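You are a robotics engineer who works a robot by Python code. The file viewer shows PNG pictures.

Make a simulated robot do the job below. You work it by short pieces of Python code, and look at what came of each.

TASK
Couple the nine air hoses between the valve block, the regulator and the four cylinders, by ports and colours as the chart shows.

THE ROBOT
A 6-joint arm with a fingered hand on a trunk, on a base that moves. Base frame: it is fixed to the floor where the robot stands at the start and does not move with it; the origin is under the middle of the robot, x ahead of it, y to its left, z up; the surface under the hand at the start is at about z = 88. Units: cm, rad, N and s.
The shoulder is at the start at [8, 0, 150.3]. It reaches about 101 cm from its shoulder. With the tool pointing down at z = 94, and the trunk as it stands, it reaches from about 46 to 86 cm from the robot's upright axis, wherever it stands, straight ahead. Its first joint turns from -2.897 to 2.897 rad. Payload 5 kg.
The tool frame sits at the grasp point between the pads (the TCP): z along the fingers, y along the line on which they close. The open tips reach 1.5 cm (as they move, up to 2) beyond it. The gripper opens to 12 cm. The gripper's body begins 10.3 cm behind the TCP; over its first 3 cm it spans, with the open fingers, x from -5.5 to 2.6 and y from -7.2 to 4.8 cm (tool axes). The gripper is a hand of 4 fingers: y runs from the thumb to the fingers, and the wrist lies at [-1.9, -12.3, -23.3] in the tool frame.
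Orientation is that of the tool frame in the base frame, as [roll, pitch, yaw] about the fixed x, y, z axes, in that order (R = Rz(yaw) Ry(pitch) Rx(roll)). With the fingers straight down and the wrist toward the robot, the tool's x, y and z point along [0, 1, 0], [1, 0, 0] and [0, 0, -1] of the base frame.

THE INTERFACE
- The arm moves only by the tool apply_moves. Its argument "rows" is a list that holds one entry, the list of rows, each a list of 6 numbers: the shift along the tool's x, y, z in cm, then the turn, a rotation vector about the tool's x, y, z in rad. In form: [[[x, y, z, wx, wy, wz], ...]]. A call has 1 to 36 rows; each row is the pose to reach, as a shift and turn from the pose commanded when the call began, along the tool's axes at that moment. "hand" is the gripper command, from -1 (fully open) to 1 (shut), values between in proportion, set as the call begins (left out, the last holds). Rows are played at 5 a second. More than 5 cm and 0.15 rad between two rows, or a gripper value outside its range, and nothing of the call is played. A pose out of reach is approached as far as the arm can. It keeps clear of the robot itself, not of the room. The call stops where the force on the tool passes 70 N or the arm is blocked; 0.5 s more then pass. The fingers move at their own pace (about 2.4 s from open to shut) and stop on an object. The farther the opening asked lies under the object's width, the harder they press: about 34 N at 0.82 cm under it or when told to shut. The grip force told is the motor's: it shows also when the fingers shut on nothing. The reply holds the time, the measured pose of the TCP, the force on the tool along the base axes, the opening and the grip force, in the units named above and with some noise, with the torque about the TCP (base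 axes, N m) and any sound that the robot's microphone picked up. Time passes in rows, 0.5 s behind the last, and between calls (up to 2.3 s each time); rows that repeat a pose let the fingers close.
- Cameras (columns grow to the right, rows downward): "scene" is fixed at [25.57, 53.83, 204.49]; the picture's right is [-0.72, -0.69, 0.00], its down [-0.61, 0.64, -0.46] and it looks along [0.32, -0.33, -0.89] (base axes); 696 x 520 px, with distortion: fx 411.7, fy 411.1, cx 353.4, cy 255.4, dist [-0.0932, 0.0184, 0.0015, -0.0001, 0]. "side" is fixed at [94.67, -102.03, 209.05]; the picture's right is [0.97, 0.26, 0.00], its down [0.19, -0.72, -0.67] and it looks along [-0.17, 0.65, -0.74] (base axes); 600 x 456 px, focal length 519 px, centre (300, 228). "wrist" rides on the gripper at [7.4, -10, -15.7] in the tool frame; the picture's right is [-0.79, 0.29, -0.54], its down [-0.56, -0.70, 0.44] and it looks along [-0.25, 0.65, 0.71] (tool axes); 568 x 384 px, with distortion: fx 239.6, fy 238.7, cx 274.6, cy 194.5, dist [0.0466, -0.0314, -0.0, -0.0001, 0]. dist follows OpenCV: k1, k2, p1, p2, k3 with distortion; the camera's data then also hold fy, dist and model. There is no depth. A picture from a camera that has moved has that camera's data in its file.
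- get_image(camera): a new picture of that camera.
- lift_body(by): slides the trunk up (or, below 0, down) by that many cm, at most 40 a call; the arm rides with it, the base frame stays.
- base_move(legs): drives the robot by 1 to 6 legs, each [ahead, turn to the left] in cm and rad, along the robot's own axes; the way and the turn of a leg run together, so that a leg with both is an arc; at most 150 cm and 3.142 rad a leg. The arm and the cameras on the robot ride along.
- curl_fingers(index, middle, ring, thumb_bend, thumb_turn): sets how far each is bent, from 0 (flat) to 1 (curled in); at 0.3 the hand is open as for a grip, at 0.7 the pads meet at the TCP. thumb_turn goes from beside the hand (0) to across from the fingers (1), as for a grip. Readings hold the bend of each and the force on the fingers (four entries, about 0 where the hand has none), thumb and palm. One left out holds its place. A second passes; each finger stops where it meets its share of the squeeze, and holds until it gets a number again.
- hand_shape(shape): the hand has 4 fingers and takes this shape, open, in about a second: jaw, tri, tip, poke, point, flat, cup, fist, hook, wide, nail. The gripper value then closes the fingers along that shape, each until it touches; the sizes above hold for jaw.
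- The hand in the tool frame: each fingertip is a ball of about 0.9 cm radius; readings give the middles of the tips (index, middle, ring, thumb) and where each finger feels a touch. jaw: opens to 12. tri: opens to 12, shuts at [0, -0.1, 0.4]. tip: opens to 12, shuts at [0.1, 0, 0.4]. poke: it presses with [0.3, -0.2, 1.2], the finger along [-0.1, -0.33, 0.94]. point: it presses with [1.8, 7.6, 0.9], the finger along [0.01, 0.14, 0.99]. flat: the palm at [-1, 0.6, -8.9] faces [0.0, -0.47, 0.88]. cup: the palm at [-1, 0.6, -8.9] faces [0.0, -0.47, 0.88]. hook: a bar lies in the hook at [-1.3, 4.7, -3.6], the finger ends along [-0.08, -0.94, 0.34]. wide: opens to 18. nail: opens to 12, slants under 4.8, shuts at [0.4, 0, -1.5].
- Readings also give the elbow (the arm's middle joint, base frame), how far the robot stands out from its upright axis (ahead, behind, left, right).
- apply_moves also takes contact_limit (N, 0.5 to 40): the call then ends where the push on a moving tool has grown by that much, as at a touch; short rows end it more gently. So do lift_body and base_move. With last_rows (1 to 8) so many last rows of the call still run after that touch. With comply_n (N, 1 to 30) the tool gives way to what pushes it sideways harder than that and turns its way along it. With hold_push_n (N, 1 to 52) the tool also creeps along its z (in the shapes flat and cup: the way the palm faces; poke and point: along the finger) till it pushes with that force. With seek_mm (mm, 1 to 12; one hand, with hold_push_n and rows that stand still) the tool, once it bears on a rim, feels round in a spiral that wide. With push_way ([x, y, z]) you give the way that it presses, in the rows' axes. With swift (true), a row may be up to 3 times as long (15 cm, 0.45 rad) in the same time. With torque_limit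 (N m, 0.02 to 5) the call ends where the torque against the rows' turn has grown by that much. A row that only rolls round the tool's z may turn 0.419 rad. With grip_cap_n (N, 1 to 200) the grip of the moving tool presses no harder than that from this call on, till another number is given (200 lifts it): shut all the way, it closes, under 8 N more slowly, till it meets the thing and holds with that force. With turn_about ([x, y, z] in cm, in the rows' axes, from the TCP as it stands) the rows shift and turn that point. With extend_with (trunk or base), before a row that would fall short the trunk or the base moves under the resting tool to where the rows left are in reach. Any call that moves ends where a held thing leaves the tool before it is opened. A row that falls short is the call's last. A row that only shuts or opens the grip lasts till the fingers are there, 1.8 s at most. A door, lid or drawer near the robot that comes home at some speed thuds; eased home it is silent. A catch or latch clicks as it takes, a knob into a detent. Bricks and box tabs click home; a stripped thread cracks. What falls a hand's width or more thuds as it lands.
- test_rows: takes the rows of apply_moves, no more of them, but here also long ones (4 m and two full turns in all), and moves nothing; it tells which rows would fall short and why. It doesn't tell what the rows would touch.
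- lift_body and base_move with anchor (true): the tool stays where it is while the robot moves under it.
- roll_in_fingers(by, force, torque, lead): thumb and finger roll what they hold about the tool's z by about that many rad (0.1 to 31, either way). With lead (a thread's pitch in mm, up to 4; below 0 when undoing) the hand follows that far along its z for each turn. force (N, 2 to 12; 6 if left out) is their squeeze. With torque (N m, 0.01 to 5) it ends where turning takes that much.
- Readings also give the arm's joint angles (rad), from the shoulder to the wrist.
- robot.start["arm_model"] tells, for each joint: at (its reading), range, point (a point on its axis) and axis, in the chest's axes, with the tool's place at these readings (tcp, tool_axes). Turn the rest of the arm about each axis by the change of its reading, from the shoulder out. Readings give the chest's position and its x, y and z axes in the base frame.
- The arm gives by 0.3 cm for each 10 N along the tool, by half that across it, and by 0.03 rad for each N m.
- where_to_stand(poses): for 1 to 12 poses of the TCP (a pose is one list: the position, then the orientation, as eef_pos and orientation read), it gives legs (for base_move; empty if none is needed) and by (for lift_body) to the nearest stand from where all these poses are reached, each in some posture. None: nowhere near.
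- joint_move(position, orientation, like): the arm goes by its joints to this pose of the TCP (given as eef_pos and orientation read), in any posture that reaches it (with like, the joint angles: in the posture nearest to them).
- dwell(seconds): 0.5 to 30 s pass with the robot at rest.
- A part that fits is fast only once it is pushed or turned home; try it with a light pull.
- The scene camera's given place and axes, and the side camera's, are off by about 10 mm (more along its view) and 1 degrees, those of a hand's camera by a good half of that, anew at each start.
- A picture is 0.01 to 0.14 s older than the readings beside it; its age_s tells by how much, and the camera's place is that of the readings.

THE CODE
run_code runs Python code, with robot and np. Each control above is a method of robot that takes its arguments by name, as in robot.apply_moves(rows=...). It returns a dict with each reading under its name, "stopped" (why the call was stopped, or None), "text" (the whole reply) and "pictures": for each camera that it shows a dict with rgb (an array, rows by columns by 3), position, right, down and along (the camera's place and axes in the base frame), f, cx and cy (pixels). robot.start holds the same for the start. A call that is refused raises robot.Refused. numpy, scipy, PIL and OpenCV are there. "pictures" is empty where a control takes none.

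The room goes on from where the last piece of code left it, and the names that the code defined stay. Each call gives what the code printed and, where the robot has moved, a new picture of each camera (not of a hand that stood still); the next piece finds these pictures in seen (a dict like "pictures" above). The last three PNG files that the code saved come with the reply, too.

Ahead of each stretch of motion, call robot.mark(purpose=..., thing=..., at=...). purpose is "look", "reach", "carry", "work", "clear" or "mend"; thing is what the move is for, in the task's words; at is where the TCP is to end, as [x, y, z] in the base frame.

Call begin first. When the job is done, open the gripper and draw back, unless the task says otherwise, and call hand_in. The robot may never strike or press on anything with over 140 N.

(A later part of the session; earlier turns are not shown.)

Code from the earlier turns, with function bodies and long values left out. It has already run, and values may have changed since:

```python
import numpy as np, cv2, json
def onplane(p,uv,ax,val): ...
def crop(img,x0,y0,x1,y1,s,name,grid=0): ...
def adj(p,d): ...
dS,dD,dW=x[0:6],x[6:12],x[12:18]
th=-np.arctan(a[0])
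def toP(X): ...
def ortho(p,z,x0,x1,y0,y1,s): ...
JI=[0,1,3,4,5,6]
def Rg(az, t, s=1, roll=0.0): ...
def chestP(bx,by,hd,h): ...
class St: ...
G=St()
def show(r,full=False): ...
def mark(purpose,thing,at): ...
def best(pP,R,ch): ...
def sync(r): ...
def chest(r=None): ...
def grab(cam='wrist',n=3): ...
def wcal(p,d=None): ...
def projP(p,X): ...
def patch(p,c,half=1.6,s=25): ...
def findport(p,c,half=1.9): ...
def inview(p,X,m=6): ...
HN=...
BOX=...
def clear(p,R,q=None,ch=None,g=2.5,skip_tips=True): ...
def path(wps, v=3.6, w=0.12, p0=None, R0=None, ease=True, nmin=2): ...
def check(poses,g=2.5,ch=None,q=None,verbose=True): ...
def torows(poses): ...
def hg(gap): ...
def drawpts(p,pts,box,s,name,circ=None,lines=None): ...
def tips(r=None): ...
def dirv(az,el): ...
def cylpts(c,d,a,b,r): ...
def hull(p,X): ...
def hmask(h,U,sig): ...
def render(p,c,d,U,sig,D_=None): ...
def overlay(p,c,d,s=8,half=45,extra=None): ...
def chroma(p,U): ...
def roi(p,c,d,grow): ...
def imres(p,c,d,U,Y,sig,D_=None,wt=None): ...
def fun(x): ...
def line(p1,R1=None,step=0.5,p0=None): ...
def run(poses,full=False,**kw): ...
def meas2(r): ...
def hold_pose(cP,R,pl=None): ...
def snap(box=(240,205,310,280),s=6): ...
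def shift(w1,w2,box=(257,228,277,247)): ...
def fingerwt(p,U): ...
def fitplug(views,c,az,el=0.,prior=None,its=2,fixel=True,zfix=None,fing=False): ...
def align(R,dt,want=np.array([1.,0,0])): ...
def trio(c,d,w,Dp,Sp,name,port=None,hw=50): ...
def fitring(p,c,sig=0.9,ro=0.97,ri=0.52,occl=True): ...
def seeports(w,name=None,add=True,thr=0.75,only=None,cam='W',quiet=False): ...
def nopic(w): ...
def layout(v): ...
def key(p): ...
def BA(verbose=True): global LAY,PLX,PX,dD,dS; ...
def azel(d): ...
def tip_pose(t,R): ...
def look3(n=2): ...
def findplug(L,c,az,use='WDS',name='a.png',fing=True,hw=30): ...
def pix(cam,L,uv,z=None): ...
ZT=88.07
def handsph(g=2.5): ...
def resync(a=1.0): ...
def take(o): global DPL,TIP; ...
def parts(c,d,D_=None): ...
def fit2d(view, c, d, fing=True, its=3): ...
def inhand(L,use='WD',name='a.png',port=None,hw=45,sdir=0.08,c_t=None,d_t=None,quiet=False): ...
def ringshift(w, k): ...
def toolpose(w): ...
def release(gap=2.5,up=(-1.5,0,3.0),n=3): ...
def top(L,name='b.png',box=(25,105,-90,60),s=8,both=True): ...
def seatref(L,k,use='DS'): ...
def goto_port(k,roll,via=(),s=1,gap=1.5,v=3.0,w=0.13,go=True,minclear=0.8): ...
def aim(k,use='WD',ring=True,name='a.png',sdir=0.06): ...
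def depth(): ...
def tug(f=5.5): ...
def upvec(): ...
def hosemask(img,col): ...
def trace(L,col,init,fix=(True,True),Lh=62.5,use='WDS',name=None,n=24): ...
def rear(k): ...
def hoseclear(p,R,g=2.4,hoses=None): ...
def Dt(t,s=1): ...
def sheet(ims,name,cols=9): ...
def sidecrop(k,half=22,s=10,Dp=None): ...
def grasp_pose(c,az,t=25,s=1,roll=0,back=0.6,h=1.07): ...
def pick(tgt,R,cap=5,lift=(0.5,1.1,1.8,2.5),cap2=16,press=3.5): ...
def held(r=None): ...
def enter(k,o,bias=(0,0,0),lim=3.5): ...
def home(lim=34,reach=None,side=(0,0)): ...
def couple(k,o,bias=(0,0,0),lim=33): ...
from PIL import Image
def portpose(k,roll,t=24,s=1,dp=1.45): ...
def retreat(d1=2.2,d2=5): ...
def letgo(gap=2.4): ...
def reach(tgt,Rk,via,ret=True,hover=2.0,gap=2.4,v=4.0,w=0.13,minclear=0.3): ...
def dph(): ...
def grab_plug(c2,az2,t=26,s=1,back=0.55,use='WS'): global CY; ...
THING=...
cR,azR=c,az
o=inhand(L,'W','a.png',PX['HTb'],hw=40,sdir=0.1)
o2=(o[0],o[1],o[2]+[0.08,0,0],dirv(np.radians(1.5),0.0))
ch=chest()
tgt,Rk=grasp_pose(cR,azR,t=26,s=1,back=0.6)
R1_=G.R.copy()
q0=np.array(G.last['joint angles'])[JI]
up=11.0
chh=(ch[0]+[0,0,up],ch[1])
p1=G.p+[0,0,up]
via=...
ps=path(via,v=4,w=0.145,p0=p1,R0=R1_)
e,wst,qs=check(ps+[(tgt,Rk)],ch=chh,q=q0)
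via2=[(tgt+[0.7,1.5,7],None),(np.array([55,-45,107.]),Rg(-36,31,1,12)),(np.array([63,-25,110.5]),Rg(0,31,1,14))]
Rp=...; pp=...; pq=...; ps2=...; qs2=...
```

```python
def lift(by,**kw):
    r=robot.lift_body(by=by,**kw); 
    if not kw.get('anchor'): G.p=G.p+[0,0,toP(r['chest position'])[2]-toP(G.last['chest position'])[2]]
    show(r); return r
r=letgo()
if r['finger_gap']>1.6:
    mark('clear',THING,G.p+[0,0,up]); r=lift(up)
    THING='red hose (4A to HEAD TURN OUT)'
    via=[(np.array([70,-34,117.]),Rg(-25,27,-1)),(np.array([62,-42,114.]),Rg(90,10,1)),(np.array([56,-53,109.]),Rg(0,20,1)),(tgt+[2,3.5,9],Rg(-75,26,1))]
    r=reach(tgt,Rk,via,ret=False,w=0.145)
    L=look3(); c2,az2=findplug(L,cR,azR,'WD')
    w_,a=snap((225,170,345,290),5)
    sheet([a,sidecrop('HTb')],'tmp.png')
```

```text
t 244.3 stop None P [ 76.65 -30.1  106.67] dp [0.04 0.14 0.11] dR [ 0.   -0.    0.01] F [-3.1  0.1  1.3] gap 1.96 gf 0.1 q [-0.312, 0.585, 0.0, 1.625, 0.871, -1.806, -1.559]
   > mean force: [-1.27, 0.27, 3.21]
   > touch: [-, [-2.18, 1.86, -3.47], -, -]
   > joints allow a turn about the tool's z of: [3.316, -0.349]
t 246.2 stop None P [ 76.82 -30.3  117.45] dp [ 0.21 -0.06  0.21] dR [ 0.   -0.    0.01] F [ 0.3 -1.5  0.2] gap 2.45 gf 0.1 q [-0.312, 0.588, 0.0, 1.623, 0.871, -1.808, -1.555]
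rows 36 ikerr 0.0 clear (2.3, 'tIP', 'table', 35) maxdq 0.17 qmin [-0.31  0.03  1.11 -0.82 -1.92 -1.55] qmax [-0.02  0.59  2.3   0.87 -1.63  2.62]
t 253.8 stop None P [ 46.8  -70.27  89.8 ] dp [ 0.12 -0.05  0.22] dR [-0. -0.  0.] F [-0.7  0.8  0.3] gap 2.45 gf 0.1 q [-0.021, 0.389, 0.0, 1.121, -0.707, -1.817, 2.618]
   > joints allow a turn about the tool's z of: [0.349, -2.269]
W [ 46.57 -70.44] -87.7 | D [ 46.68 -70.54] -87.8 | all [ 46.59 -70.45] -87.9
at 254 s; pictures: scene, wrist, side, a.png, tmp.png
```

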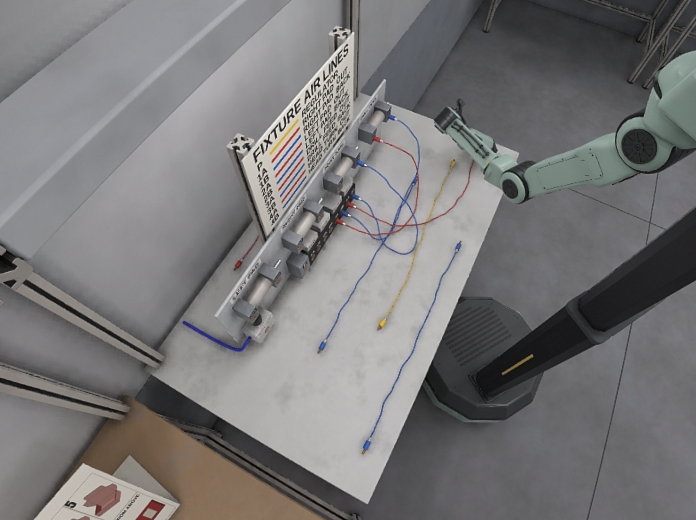

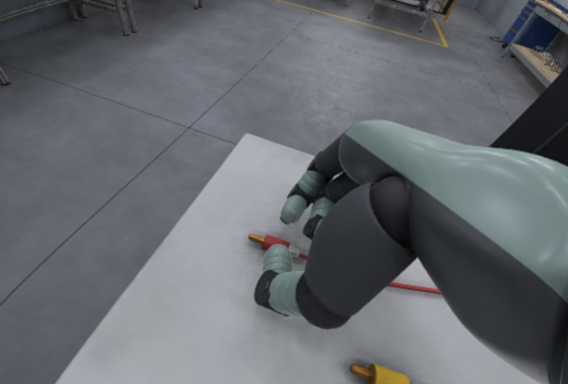

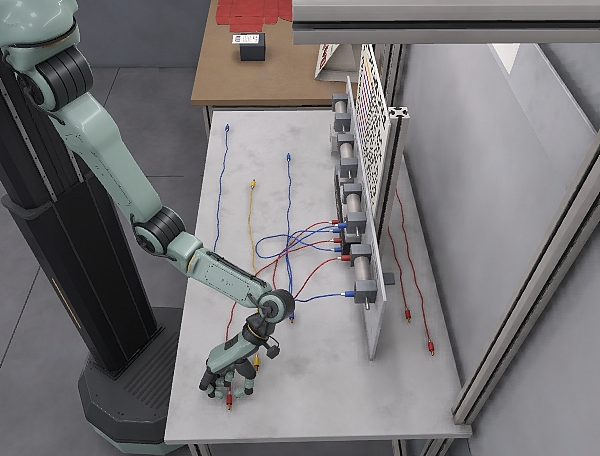

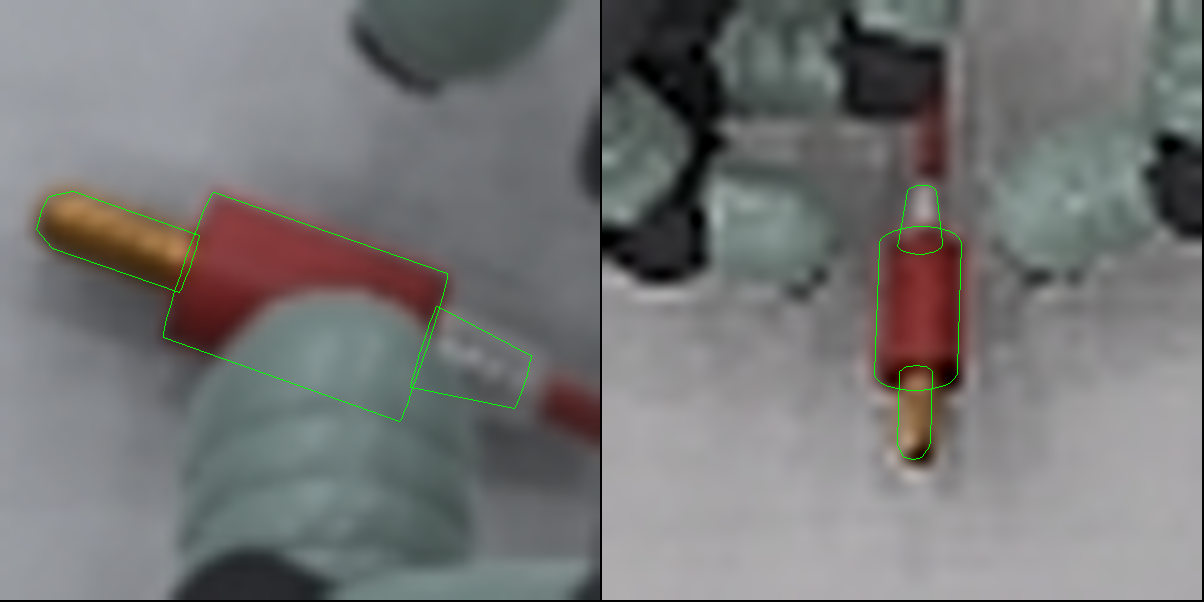

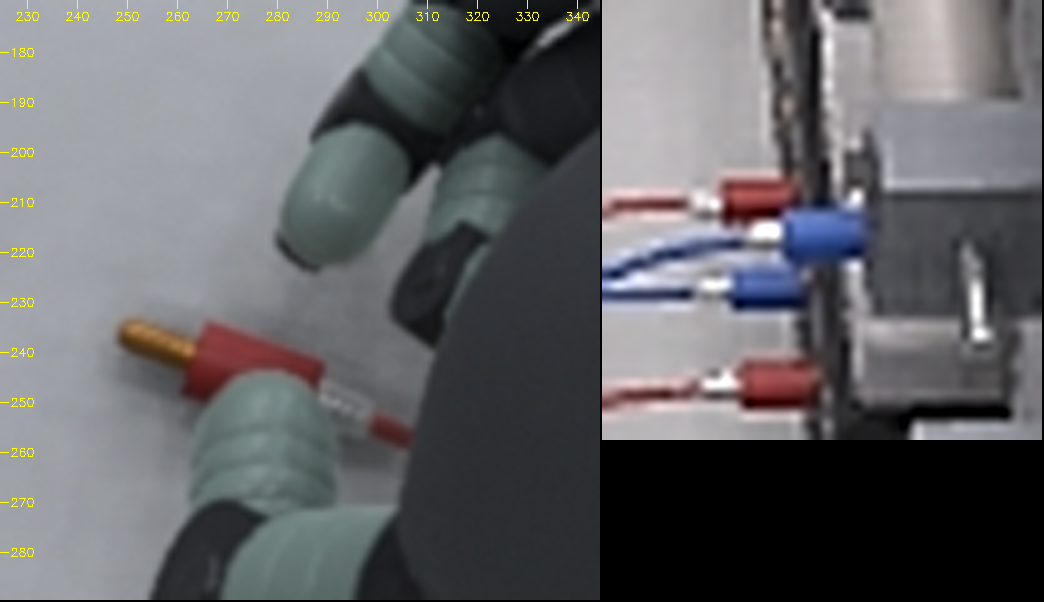

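```python
L,o=grab_plug(c2,az2,use='WD')
if o is not None and held():
    via2=[(G.p+[0.7,1.5,5],None),(np.array([55,-45,107.5]),Rg(-36,31,1,12)),(np.array([63,-25,110.5]),Rg(0,31,1,14))]
    r=goto_port('HTo',8,via=via2,s=1,gap=1.5)
    if r: L,o=aim('HTo')
```

```text
t 254.8 stop None P [ 46.69 -70.29  88.16] dp [ 0.2  -0.14  0.33] dR [ 0.   -0.01  0.01] F [-0.4 -0.3  0.2] gap 2.45 gf 0.0 q [-0.021, 0.394, 0.0, 1.059, -0.7, -1.773, 2.653]
   > joints allow a turn about the tool's z of: [0.349, -2.094]
t 256.2 stop None P [ 46.82 -70.25  87.5 ] dp [0. 0. 0.] dR [0. 0. 0.] F [-0.5 -0.8  3.3] gap 2.45 gf 0.1 q [-0.021, 0.401, 0.0, 1.031, -0.696, -1.754, 2.669]
   > mean force: [0.17, 0.11, 0.94]
   > touch: [[-0.27, 2.16, -0.81], -, -, [-0.18, -2.01, -0.69]]
   > joints allow a turn about the tool's z of: [0.349, -2.094]
   tips [ 44.71 -70.06  89.01  49.   -69.68  89.19]
t 257.9 stop None P [ 46.8  -70.24  87.47] dp [0. 0. 0.] dR [0. 0. 0.] F [0.8 0.4 3.9] gap 0.81 gf 4.6 q [-0.021, 0.401, 0.0, 1.03, -0.696, -1.756, 2.669]
   > mean force: [0.56, 0.1, 3.08]
   > touch: [[0.26, 0.5, -1.2], -, -, [0.22, -1.06, -1.26]]
   > joints allow a turn about the tool's z of: [0.349, -2.094]
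t 259.2 stop None P [ 46.69 -70.33  89.81] dp [-0.1  -0.09 -0.16] dR [-0.   -0.01  0.01] F [ 0.1  0.3 -0.1] gap 0.73 gf 6.7 q [-0.019, 0.382, 0.0, 1.131, -0.709, -1.817, 2.613]
   > touch: [[0.37, 0.43, -1.33], -, -, [0.3, -0.96, -1.48]]
   > joints allow a turn about the tool's z of: [0.349, -2.269]
   finger forces [5.3, 0.0, 0.0, 0.0, 5.4, 0.0] tips [0.51, 1.1, -1.5] [0.28, -1.62, -1.67]
WD az,el [-83.3  -2.5] tip [ 47.25 -72.95  90.87] tool c [ 0.61 -0.23 -1.  ] res 0.9 
TIP [ 2.74 -0.41  0.16] DPL [ 0.88 -0.07  0.48] t 28.6
rows 26 ikerr 0.01 clear (3.5, 'tIP', 'table', 0) maxdq 0.16 qmin [-1.02  0.03  1.13 -0.74 -2.    1.84] qmax [-0.02  0.39  2.23 -0.61 -1.82  2.61]
final clearance (1.2, 'iDIP', 'cylHT')
rows 1 ikerr 0.0 clear (0.4, 'iDIP', 'cylHT', 0) maxdq 0.13 qmin [-1.    0.39  1.51 -0.69 -1.83  2.  ] qmax [-0.97  0.47  1.64 -0.67 -1.77  2.01]
t 264.9 stop None P [ 73.43 -19.34 106.11] dp [ 0.34  0.11 -0.02] dR [ 0.  0. -0.] F [-1.4 -0.   0.1] gap 0.53 gf 6.7 q [-0.995, 0.396, 0.0, 1.625, -0.684, -1.826, 2.002]
   > touch: [[0.38, 0.41, -1.31], -, -, [0.34, -0.8, -1.33]]
   > joints allow a turn about the tool's z of: [0.349, -4.189]
ring HTo shift [ 0.02  0.06 -0.02] [33.83  0.82  1.  ]
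W az,el [-2.4  0.8] tip [ 76.05 -19.54 107.32] tool c [ 0.68 -0.25 -1.  ] res 0.7 ('tip-port', array([-1.05, -0.14, -0.  ]))
WD az,el [-3.6 -1.6] tip [ 76.03 -19.57 107.27] tool c [ 0.68 -0.28 -1.05] res 1.5 ('tip-port', array([-1.07, -0.17, -0.06]))
at 265 s; pictures: scene, wrist, side, a.png
```

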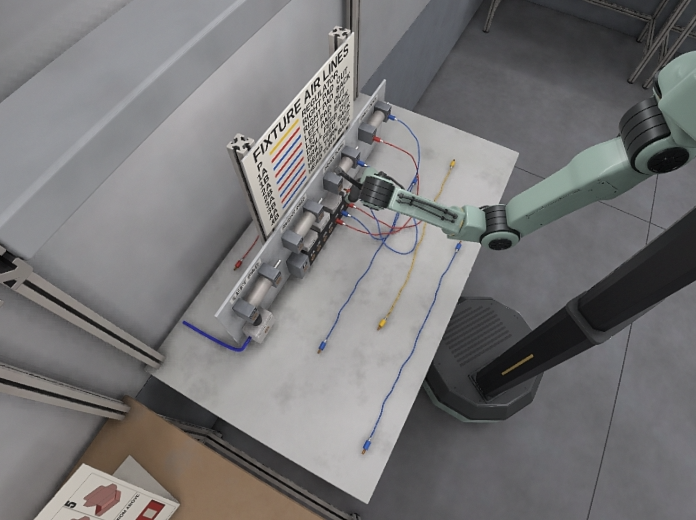

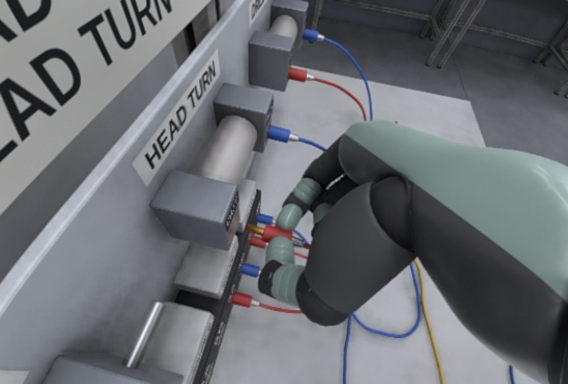

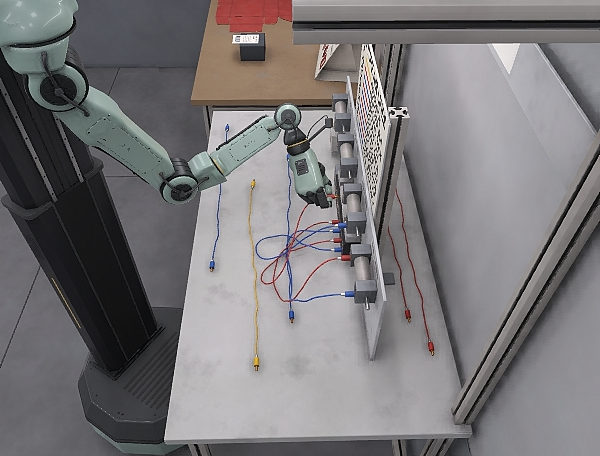

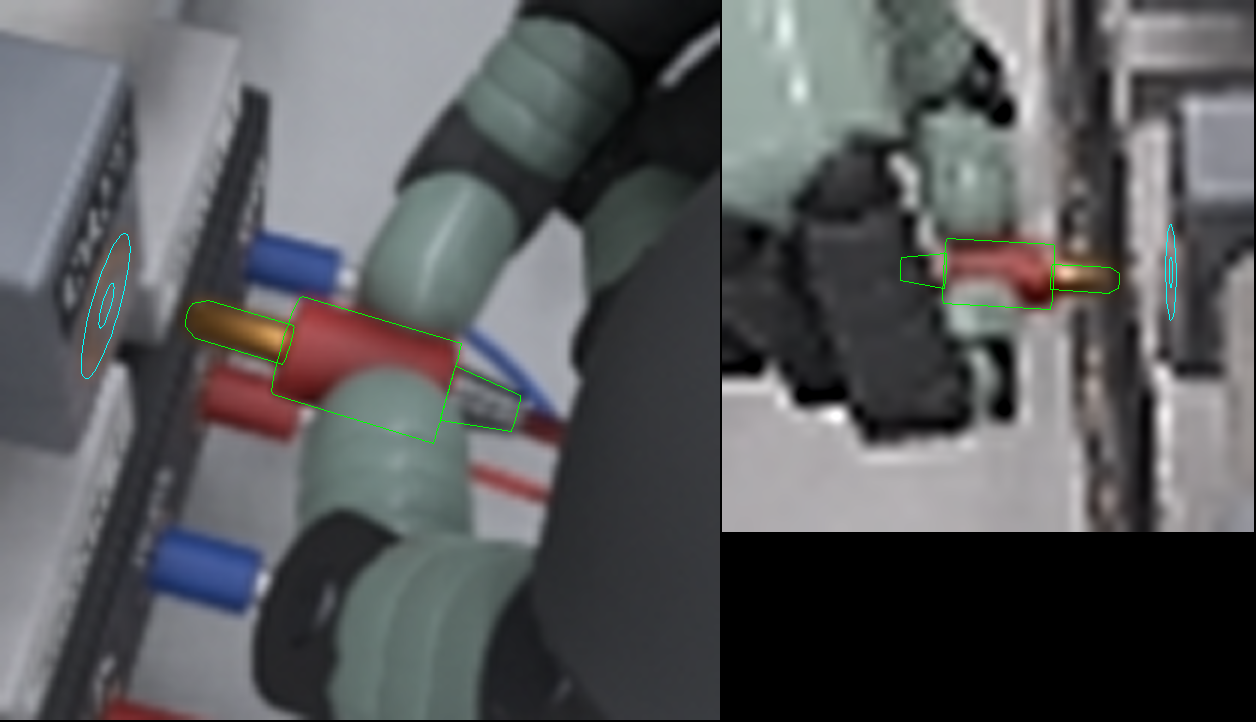

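```python
o2=(o[0],o[1],o[2]+[0,0.01,0.03],dirv(np.radians(-2.6),np.radians(-0.4)))
ok=couple('HTo',o2)
L=look3(); top(L,'b.png',box=(25,110,-100,60),s=7)
```

```text
TIP [ 2.82 -0.31  0.13] DPL [ 0.88 -0.03  0.48] t 28.4
t 268.3 stop stopped in row 11: the force on the tool changed by as much as was asked; the commanded pose now lies on the row's line, as far along as the tool got P [ 74.82 -19.46 106.08] dp [ 0.   -0.01  0.  ] dR [-0.   -0.   -0.01] F [-2.9 -1.5 -1.1] gap 0.51 gf 19.1 q [-0.979, 0.41, 0.0, 1.597, -0.672, -1.777, 1.976]
   > touch: [[1.06, 0.51, -0.94], -, -, [0.73, -0.9, -0.93]]
   > joints allow a turn about the tool's z of: [0.524, -4.189]
   > stopped in row 11: the force on the tool changed by as much as was asked; the commanded pose now lies on the row's line, as far along as the tool got
   finger forces [16.9, 0.0, 0.0, 0.0, 15.5, 0.0]
   depth 0.32
   depth 0.32
t 271.3 stop None P [ 76.4  -19.33 106.24] dp [-1.08  0.13  0.16] dR [-0.   -0.   -0.01] F [-26.9   3.7   3.6] gap 0.44 gf 34.3 q [-0.967, 0.454, 0.0, 1.524, -0.665, -1.749, 1.981]
   > touch: [[0.41, 0.48, -0.94], -, -, [0.08, -0.77, -1.14]]
   > joints allow a turn about the tool's z of: [0.698, -4.538]
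   > heard: snap
   depth 1.89
   finger forces [36.4, 0.1, 0.1, 0.1, 36.6, 0.1]
SNAP True
t 272.1 stop None P [ 76.12 -19.35 106.2 ] dp [0.23 0.11 0.12] dR [-0.   -0.01 -0.  ] F [3.1 2.3 4.3] gap 0.37 gf 33.7 q [-0.972, 0.436, 0.0, 1.559, -0.667, -1.756, 1.974]
   > touch: [[0.41, 0.54, -0.96], -, -, [0.28, -0.78, -1.14]]
   > joints allow a turn about the tool's z of: [0.524, -4.363]
   depth 1.61
pull 3.1
at 272 s; pictures: scene, wrist, side, tmp.png, b.png
```

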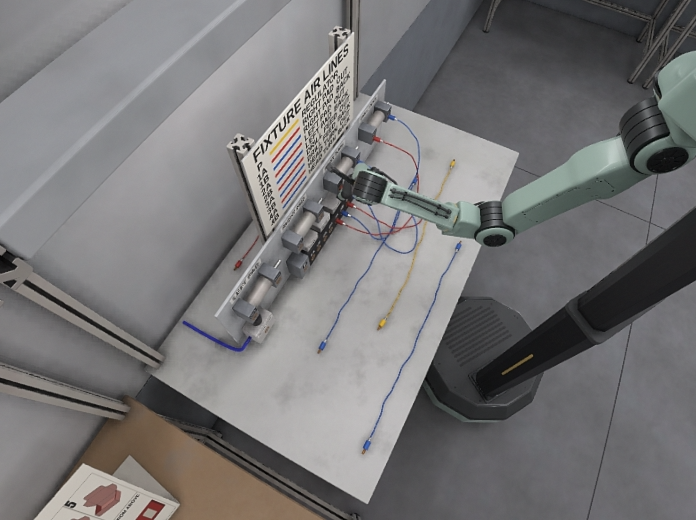

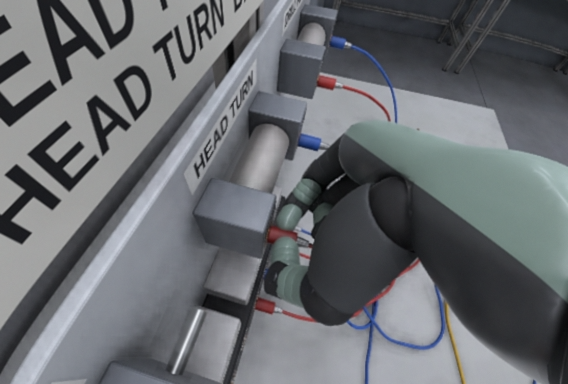

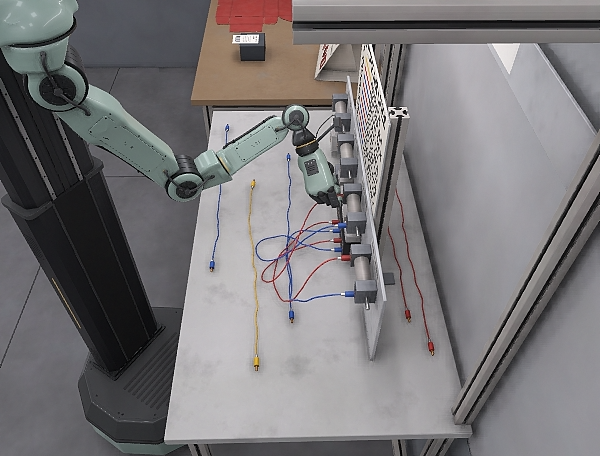

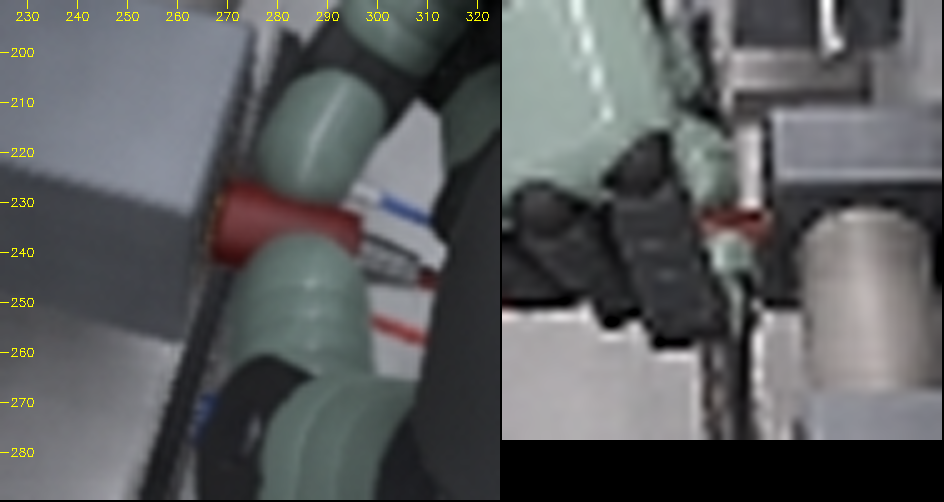

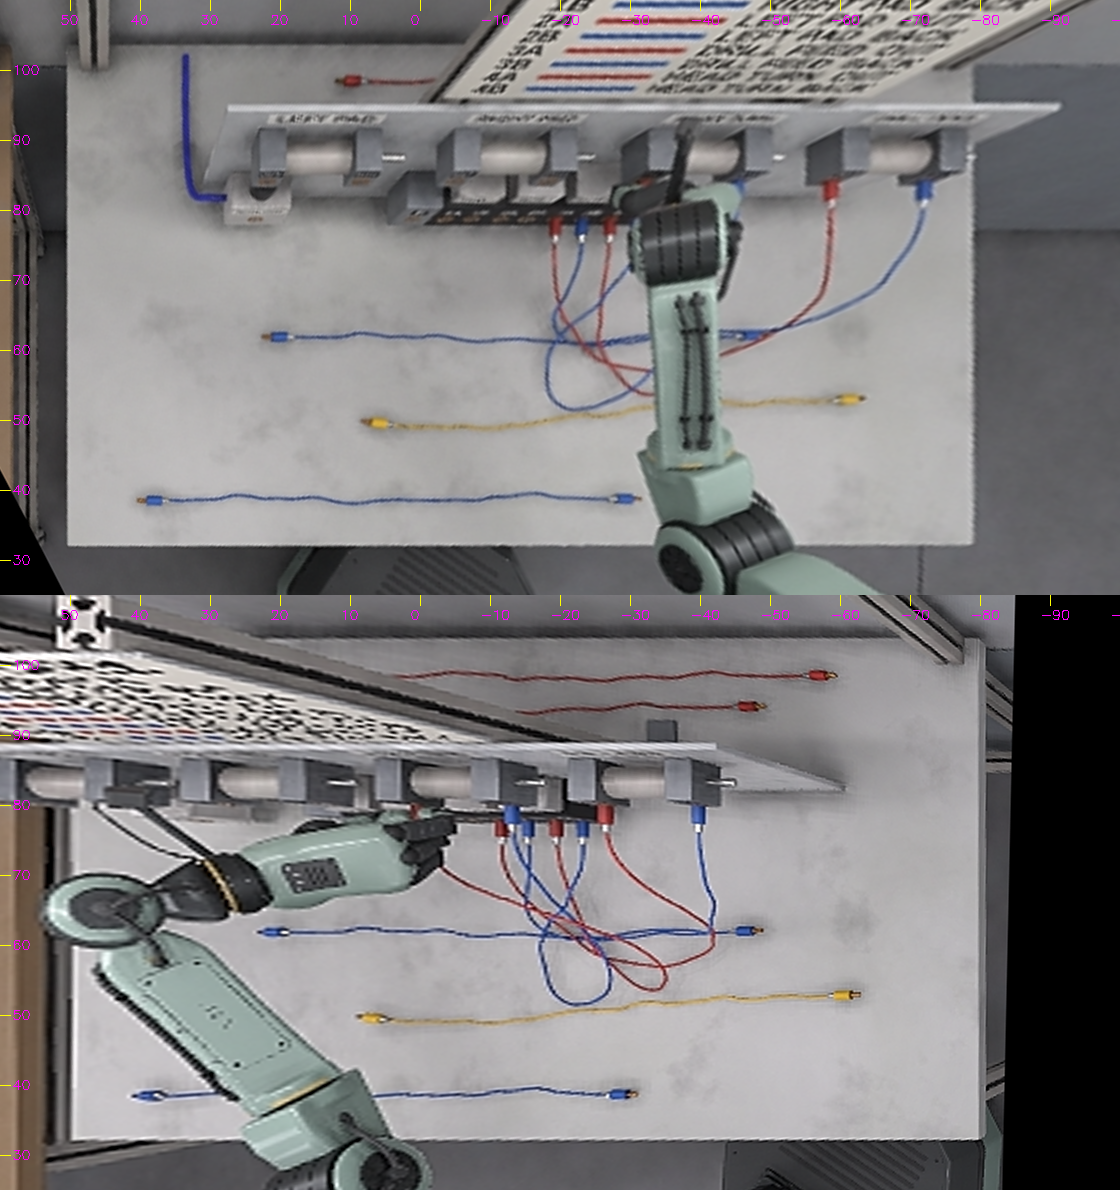

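```python
L=look3(4)
Dp,Sp=adj(L[1],dD),adj(L[2],dS)
print('cams',toP(Dp['position']),toP(Sp['position']))
c4,az4=findplug(L,(98.2,-57.1),-90,'D',name=None); c3,az3=findplug(L,(93.8,-47.1),-90,'D',name=None)
a=crop(L[1]['rgb'],400,340,560,456,7,'tmp.png',10); Image.fromarray(np.array(a)).save('a.png')
b=crop(L[2]['rgb'],370,0,696,180,5,'tmp.png',20); Image.fromarray(np.array(b)).save('b.png')
Image.fromarray(ortho(Sp,0.0,-80,140,-300,-40,5)).save('tmp.png')
```

```text
cams [  61.28 -125.37  209.66] [ 40.7   44.82 205.31]
D [ 98.47 -57.13] -90.4 | all [ 98.47 -57.13] -90.4
D [ 94.06 -47.06] -89.9 | all [ 94.06 -47.06] -89.9
at 272 s; pictures: a.png, b.png, tmp.png
```

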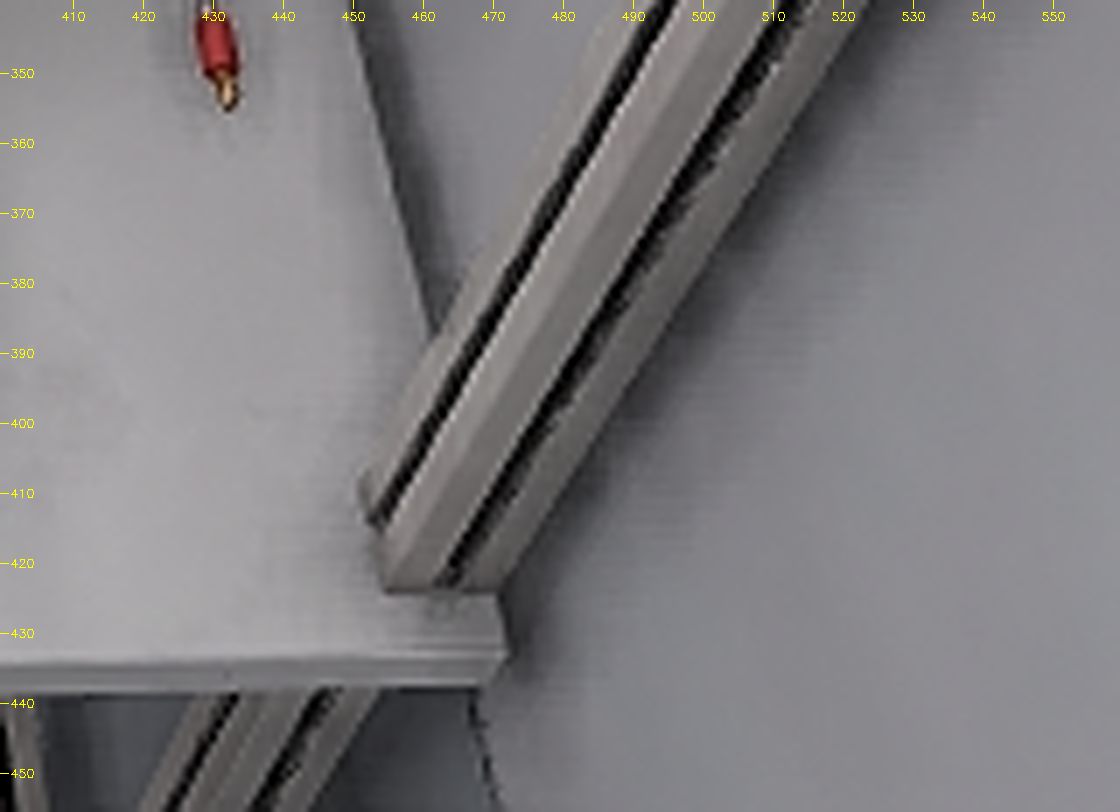

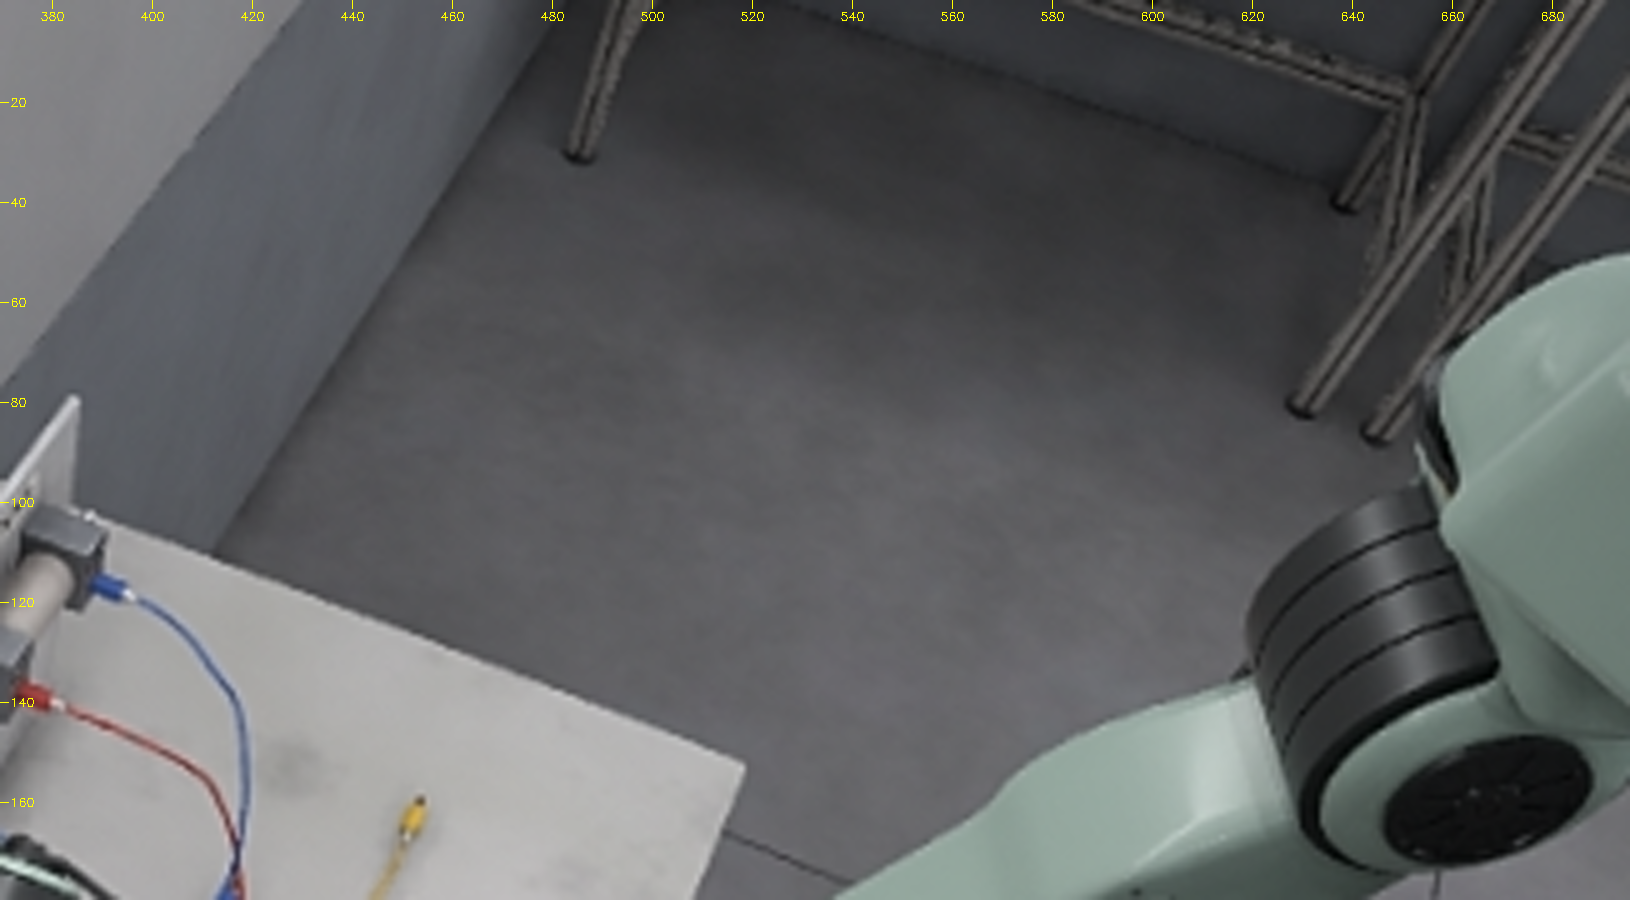

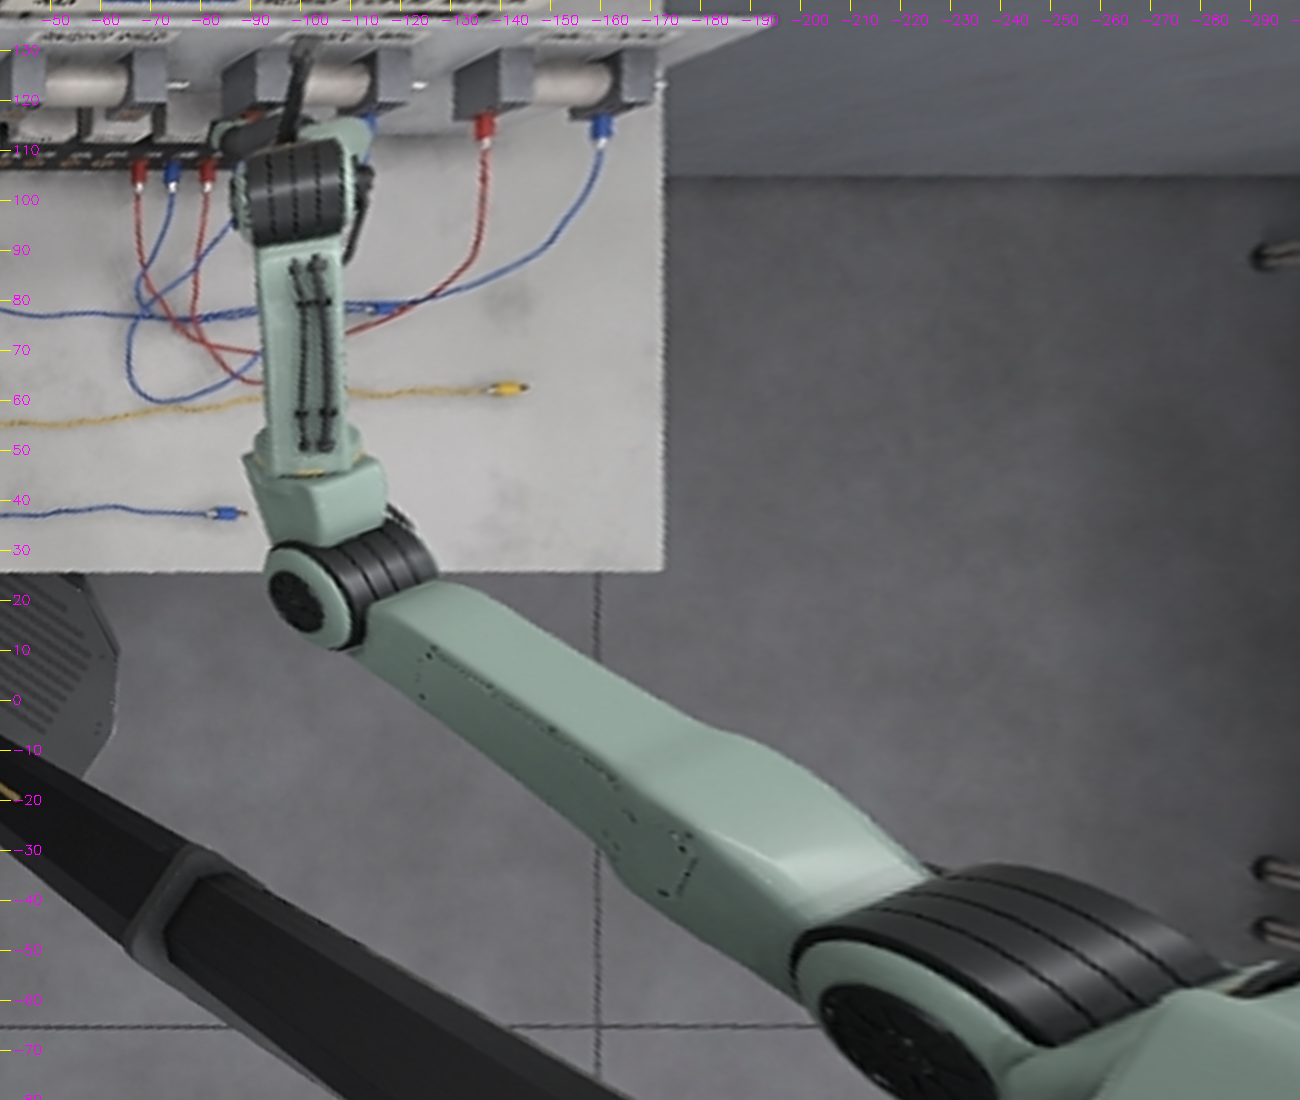

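```python
def rayP(p,uv):
    a=toP(onplane(p,uv,2,0.0))[0]; o_=toP(p['position']); return o_,(a-o_)/np.linalg.norm(a-o_)
for uv in ((371,76.3),(400,38.5),(429,1)):
    o_,d_=rayP(Sp,uv); print('S',[(o_+d_*(x-o_[0])/d_[0]).round(1) for x in (104,105,106)])
for uv in ((466.7,440),(470.3,455)):
    o_,d_=rayP(Dp,uv); print('D',[(o_+d_*(x-o_[0])/d_[0]).round(1) for x in (104,105,106)])
for uv in ((413,109),(478,5)): print('floor',toP(onplane(Sp,uv,2,0.0)))
print('table back',[toP(onplane(Dp,uv,2,ZT)).round(1) for uv in ((450,341),(460.5,385),(471.5,432))],'post',[toP(onplane(Dp,uv,2,ZT)).round(1) for uv in ((454,423.5),(469.5,424),(451,409))])
WALL=104.5
def cl2(p,R,g,wall=WALL):
    H=handsph(g); C=H[:,:3]@R.T+p; rr=H[:,3]; out=[]
    for k,b in (('panel',(82.2,83,-60.6,31,88,114.8)),('wall',(wall,110,-200,200,0,250)),('post',(99.5,104,-78.6,-74.3,88,220)),('chart',(82.3,87,-37.6,9,88,146))):
        lo=np.array(b[0::2]);hi=np.array(b[1::2]); d=np.linalg.norm(np.maximum(np.maximum(lo-C,C-hi),0),axis=1)-rr; i=np.argmin(d); out.append((round(float(d[i]),1),HN[i],k))
    return sorted(out)[:2]
for nm,cc,g,off in (('R4',c4,4.4,0.8),('R3',c3,3.4,0.0)):
    print(nm)
    for phi in (10,20,30,40,50,60):
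        row=[]
        for t in (-15,0,10,20,28):
            p,R=grasp_pose(cc,90+phi,t,1,back=0.0); p=p-off*R[:,1]; x=cl2(p,R,g); row.append(f'{t}:{x[0][0]} {x[0][1]}/{x[0][2]}')
        print('  phi',phi,' | '.join(row))
```

```text
S [array([104. , -97.5,  81.9]), array([105. , -99.8,  80. ]), array([ 106., -102.,   78.])]
S [array([ 104. , -129.5,   82.1]), array([ 105. , -132.2,   80.2]), array([ 106. , -135. ,   78.2])]
S [array([ 104. , -167.4,   82.4]), array([ 105. , -170.8,   80.5]), array([ 106. , -174.1,   78.5])]
D [array([104. , -79.4,  83.1]), array([105. , -78.3,  80.1]), array([106. , -77.2,  77.2])]
D [array([104. , -82.9,  83.1]), array([105. , -81.9,  80.1]), array([106. , -80.9,  77.2])]
floor [[ 104.52 -174.94    0.  ]]
floor [[ 106.18 -327.07    0.  ]]
table back [array([[104.2, -55.3,  88.1]]), array([[104.1, -67.7,  88.1]]), array([[103.9, -79.4,  88.1]])] post [array([[100.2, -77.3,  88.1]]), array([[103.9, -77.5,  88.1]]), array([[100.3, -73.8,  88.1]])]
R4
  phi 10 -15:-4.5 wrist/panel | 0:-3.3 wrist/panel | 10:-0.5 wrist/panel | 20:-0.2 iPIP/wall | 28:-0.3 iPIP/wall
  phi 20 -15:-4.5 wrist/panel | 0:-1.4 wrist/panel | 10:0.1 iPIP/wall | 20:-0.1 iPIP/wall | 28:-0.2 iPIP/wall
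  phi 30 -15:-4.0 wrist/panel | 0:0.3 cam/panel | 10:-0.0 edge1/wall | 20:-0.6 edge1/wall | 28:-1.1 edge1/wall
  phi 40 -15:-2.4 wrist/panel | 0:0.1 edge1/wall | 10:-0.8 edge1/wall | 20:-1.5 edge1/wall | 28:-3.4 wrist/post
  phi 50 -15:-1.8 cam/panel | 0:-0.3 edge1/wall | 10:-1.3 edge1/wall | 20:-4.3 wrist/post | 28:-6.5 wrist/post
  phi 60 -15:-0.7 cam/panel | 0:-0.5 edge1/wall | 10:-2.9 wrist/post | 20:-5.5 wrist/post | 28:-6.5 wrist/post
R3
  phi 10 -15:-5.7 wrist/panel | 0:-6.5 wrist/panel | 10:-6.5 wrist/panel | 20:-5.9 wrist/panel | 28:-5.2 wrist/panel
  phi 20 -15:-5.7 wrist/panel | 0:-6.2 wrist/panel | 10:-4.9 wrist/panel | 20:-3.7 wrist/panel | 28:-2.2 wrist/panel
  phi 30 -15:-6.0 wrist/panel | 0:-4.9 wrist/panel | 10:-3.0 wrist/panel | 20:-1.2 wrist/panel | 28:0.5 cam/panel
  phi 40 -15:-6.5 wrist/panel | 0:-3.3 wrist/panel | 10:-1.7 cam/panel | 20:0.1 cam/panel | 28:1.6 cam/panel
  phi 50 -15:-5.9 wrist/panel | 0:-1.5 wrist/panel | 10:-0.9 cam/panel | 20:1.2 cam/panel | 28:1.0 edge1/wall
  phi 60 -15:-4.5 wrist/panel | 0:-1.8 cam/panel | 10:0.1 cam/panel | 20:1.2 edge1/wall | 28:-0.6 wrist/wall
at 272 s; pictures: none, as the robot has not moved
```

```python
BOX['wall']=(105.0,110,-400,200,0,250); BOX['postR']=(100.1,104,-77.7,-73.5,88,190); BOX['beam']=(59,104,-78,-73,183,189); WALL=105.0
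def q6(p,R,ch):
    b=best(p,R,ch); return '   -    ' if b is None else '%4.2f/%4.2f'%(b[0][2],-b[0][4])
tests={}
for k,ro in (('2B',-28),('2A',-28),('1A',-28),('P',-28),('RPb',8),('RPo',8),('LPb',8),('LPo',8),('REG',-15)):
    tests[k]=portpose(k,ro,29,1,2.2); tests[k+'-']=portpose(k,ro,29,1,-4.5)
for k,cc,a_ in (('R3b',(45,-22),-90),('B2b',(56,-8),-75),('B2a',(61.9,20.1),90),('B4a',(38.8,37.9),90),('B4b',(38.9,-28.7),-90),('R4a',(42,-38),90),('Ya',(49.8,6),90),('wL',(46,42),90),('tailR',(44,-38),-90),('Yb',(47,-38),-85)):
    tests[k]=grasp_pose(np.array(cc),a_,26,1)
sts=[(5,25,-0.5,144),(5,25,-0.5,153),(5,32,-0.6,150),(5,15,-0.5,150)]
print('      ',sts)
for k,(p,R) in tests.items(): print('%-6s'%k,'   '.join(q6(p,R,chestP(*s_)) for s_ in sts))
```

```text
[(5, 25, -0.5, 144), (5, 25, -0.5, 153), (5, 32, -0.6, 150), (5, 15, -0.5, 150)]
2B     1.16/0.92   0.74/0.82   0.75/0.73   1.01/1.03
2B-    1.42/0.92   1.09/0.81   1.10/0.72   1.30/1.05
2A     1.20/0.98   0.80/0.89   0.84/0.80   1.02/1.10
2A-    1.46/0.99   1.13/0.89   1.16/0.79   1.30/1.13
1A     1.25/1.12   0.86/1.02   0.95/0.94   1.00/1.23
1A-    1.50/1.14   1.18/1.04   1.25/0.94   1.29/1.28
P      1.25/1.20   0.87/1.11   0.99/1.02   0.96/1.31
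P-     1.50/1.23   1.18/1.14   1.28/1.03   1.25/1.37
RPb    1.61/1.55   1.46/1.34   1.39/1.33   1.63/1.51
RPb-   1.84/1.63   1.70/1.41   1.63/1.42   1.86/1.58
RPo    1.72/1.66   1.58/1.45   1.56/1.46   1.66/1.61
RPo-   1.95/1.74   1.81/1.52   1.80/1.53   1.89/1.69
LPb    1.74/1.75   1.61/1.56   1.64/1.57   1.60/1.70
LPb-   1.98/1.84   1.84/1.63   1.87/1.63   1.83/1.79
LPo    1.68/1.83   1.54/1.64   1.63/1.66   1.45/1.76
LPo-   1.91/1.92   1.77/1.73   1.86/1.74   1.69/1.86
REG    1.22/1.53   0.87/1.38   1.09/1.35   0.71/1.50
REG-   1.47/1.62   1.18/1.48   1.36/1.43   1.08/1.63
R3b    1.22/1.94   0.86/1.71   0.73/1.65   1.24/1.96
B2b    1.23/1.99   0.88/1.76   0.88/1.74   1.11/1.98
B2a    1.75/1.30   1.49/1.08   1.50/1.22   1.65/1.03
B4a    2.26/0.93   1.98/0.69   2.08/0.93   2.01/0.84
B4b    1.24/1.83   0.90/1.61   0.72/1.55   1.32/1.87
R4a       -          -          -          -    
Ya     1.82/1.59   1.56/1.40   1.50/1.51   1.81/1.32
wL     2.14/1.01   1.87/0.76   1.98/0.90   1.86/0.88
tailR  0.55/1.57      -          -       0.83/1.68
Yb     0.46/1.50      -          -       0.77/1.62
at 272 s; pictures: none, as the robot has not moved
```

```python
def basepose(r=None):
    c_,R_=chest(r); x,y,h=(r or G.last)['robot x, y, heading']; p=toP([x,y,0]); return np.array([p[0],p[1],h-th])
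def sim_base(b,legs,n=12):
    out=[b.copy()]
    for a,tn in legs:
        for i in range(n):
            b=b+[a/n*np.cos(b[2]+tn/n/2),a/n*np.sin(b[2]+tn/n/2),tn/n]; out.append(b.copy())
    return np.array(out)
b0=basepose(); print(b0,chest()[0])
legsR=[[0,-1.83-b0[2]],[42,0],[85.3,2.03],[7,0]]
tr=sim_base(b0,legsR); print(tr[[12,24,36,48]].round(2)); print('leg dist',np.linalg.norm(tr[:,:2]-[37,-76.5],axis=1).min())
hR=chest()[0][2]; chR=chestP(*tr[-1],hR)
def sloppy(cc,phi,t,off,back=-0.1):
    p,R=grasp_pose(cc,90+phi,t,1,back=0.0); p=p-off*R[:,1]*[1,1,0]+[0,-back,0]; return p,R
p4,R4=sloppy(c4,20,17,1.1); p3,R3=sloppy(c3,37,28,-0.3)
print('R4',p4,cl2(p4,R4,4.6,105),best(p4,R4,chR)); print('R3',p3,cl2(p3,R3,3.6,105),best(p3,R3,chR))
def lift_wps(p,az,t):
    return [(np.array([p[0]-3.0,min(p[1]-6,-58),96.]),Rg(az,t-3,1)),(np.array([90,-66.5,112.]),Rg(az+18,t-25,1)),(np.array([88,-68,132.]),Rg(160,t-55,1)),(np.array([82,-69,149.]),Rg(178,t-80,1))]
b=best(p4,R4,chR)
wp=lift_wps(p4,110,17)+[(np.array([66,-71,155.]),Rg(185,17-85,1)),(np.array([48,-72,153.]),Rg(190,17-85,1))]
ps=path(wp,v=3.6,w=0.12,p0=p4+[0,0,2.3],R0=R4); e,wst,qs=check(ps,1.2,ch=chR,q=b[0]); print(qs[::4].round(2))
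wp2=[(np.array([40,-67,140.]),Rg(200,17-80,1)),(np.array([38.5,-54,120.]),Rg(205,17-62,1)),(np.array([41,-44,102.]),Rg(205,17-35,1)),(np.array([45.5,-39,91.]),Rg(205,17-5,1)),(np.array([46,-38.5,88.]),Rg(205,17,1))]
ps2=path(wp2,v=3.6,w=0.12,p0=ps[-1][0],R0=ps[-1][1]); e,wst,qs2=check(ps2,1.2,ch=chR,q=qs[-1]); print(qs2[::4].round(2))
```

```text
[  7.3  -24.74  -0.59] [  7.56 -24.95 152.05]
[[   7.3   -24.74   -1.83]
 [  -3.47  -65.34   -1.83]
 [  45.55 -117.35    0.2 ]
 [  52.41 -115.96    0.2 ]]
leg dist 41.6438800991178
R4 [ 97.43 -57.37  87.55] [(0.7, 'iPIP', 'wall'), (1.9, 'cam', 'panel')] (array([-0.8 ,  0.4 ,  1.08, -0.25, -0.82,  0.86]), 'elbow', array([ 71., -98., 116.]))
R3 [ 94.09 -46.51  87.59] [(1.5, 'cam', 'panel'), (2.3, 'edge1', 'wall')] (array([-0.81,  0.71,  0.47,  0.34, -0.42,  0.28]), 'elbow', array([ 76., -89., 124.]))
rows 31 ikerr 0.38 clear (0.6, 'cam', 'panel', 1) maxdq 0.16 qmin [-2.23  0.23  1.08 -1.55 -2.01 -1.53] qmax [-0.8   0.95  2.42 -0.23 -0.82  0.86]
[[-0.8   0.4   1.08 -0.25 -0.82  0.86]
 [-0.82  0.23  1.65 -0.25 -1.25  0.7 ]
 [-0.93  0.34  1.94 -0.37 -1.72  0.28]
 [-1.02  0.48  2.12 -0.53 -1.91 -0.26]
 [-1.13  0.65  2.26 -0.69 -2.   -0.83]
 [-1.33  0.82  2.39 -0.88 -1.99 -1.33]
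 [-1.72  0.95  2.41 -1.24 -1.96 -1.53]
 [-2.09  0.93  2.28 -1.49 -1.88 -1.4 ]]
rows 25 ikerr 5.19 clear (0.8, 'tIP', 'table', 24) maxdq 0.28 qmin [-2.26  0.53  0.57 -1.55 -1.89 -1.26] qmax [-1.39  0.9   2.17  0.53 -0.82 -0.2 ]
[[-2.23  0.9   2.17 -1.55 -1.87 -1.26]
 [-2.26  0.76  2.09 -1.39 -1.88 -0.99]
 [-2.16  0.6   1.99 -1.06 -1.8  -0.66]
 [-2.01  0.54  1.78 -0.76 -1.6  -0.4 ]
 [-1.82  0.54  1.49 -0.44 -1.35 -0.22]
 [-1.61  0.65  1.03 -0.   -1.02 -0.25]
 [-1.4   0.76  0.57  0.51 -0.83 -0.52]]
at 272 s; pictures: none, as the robot has not moved
```

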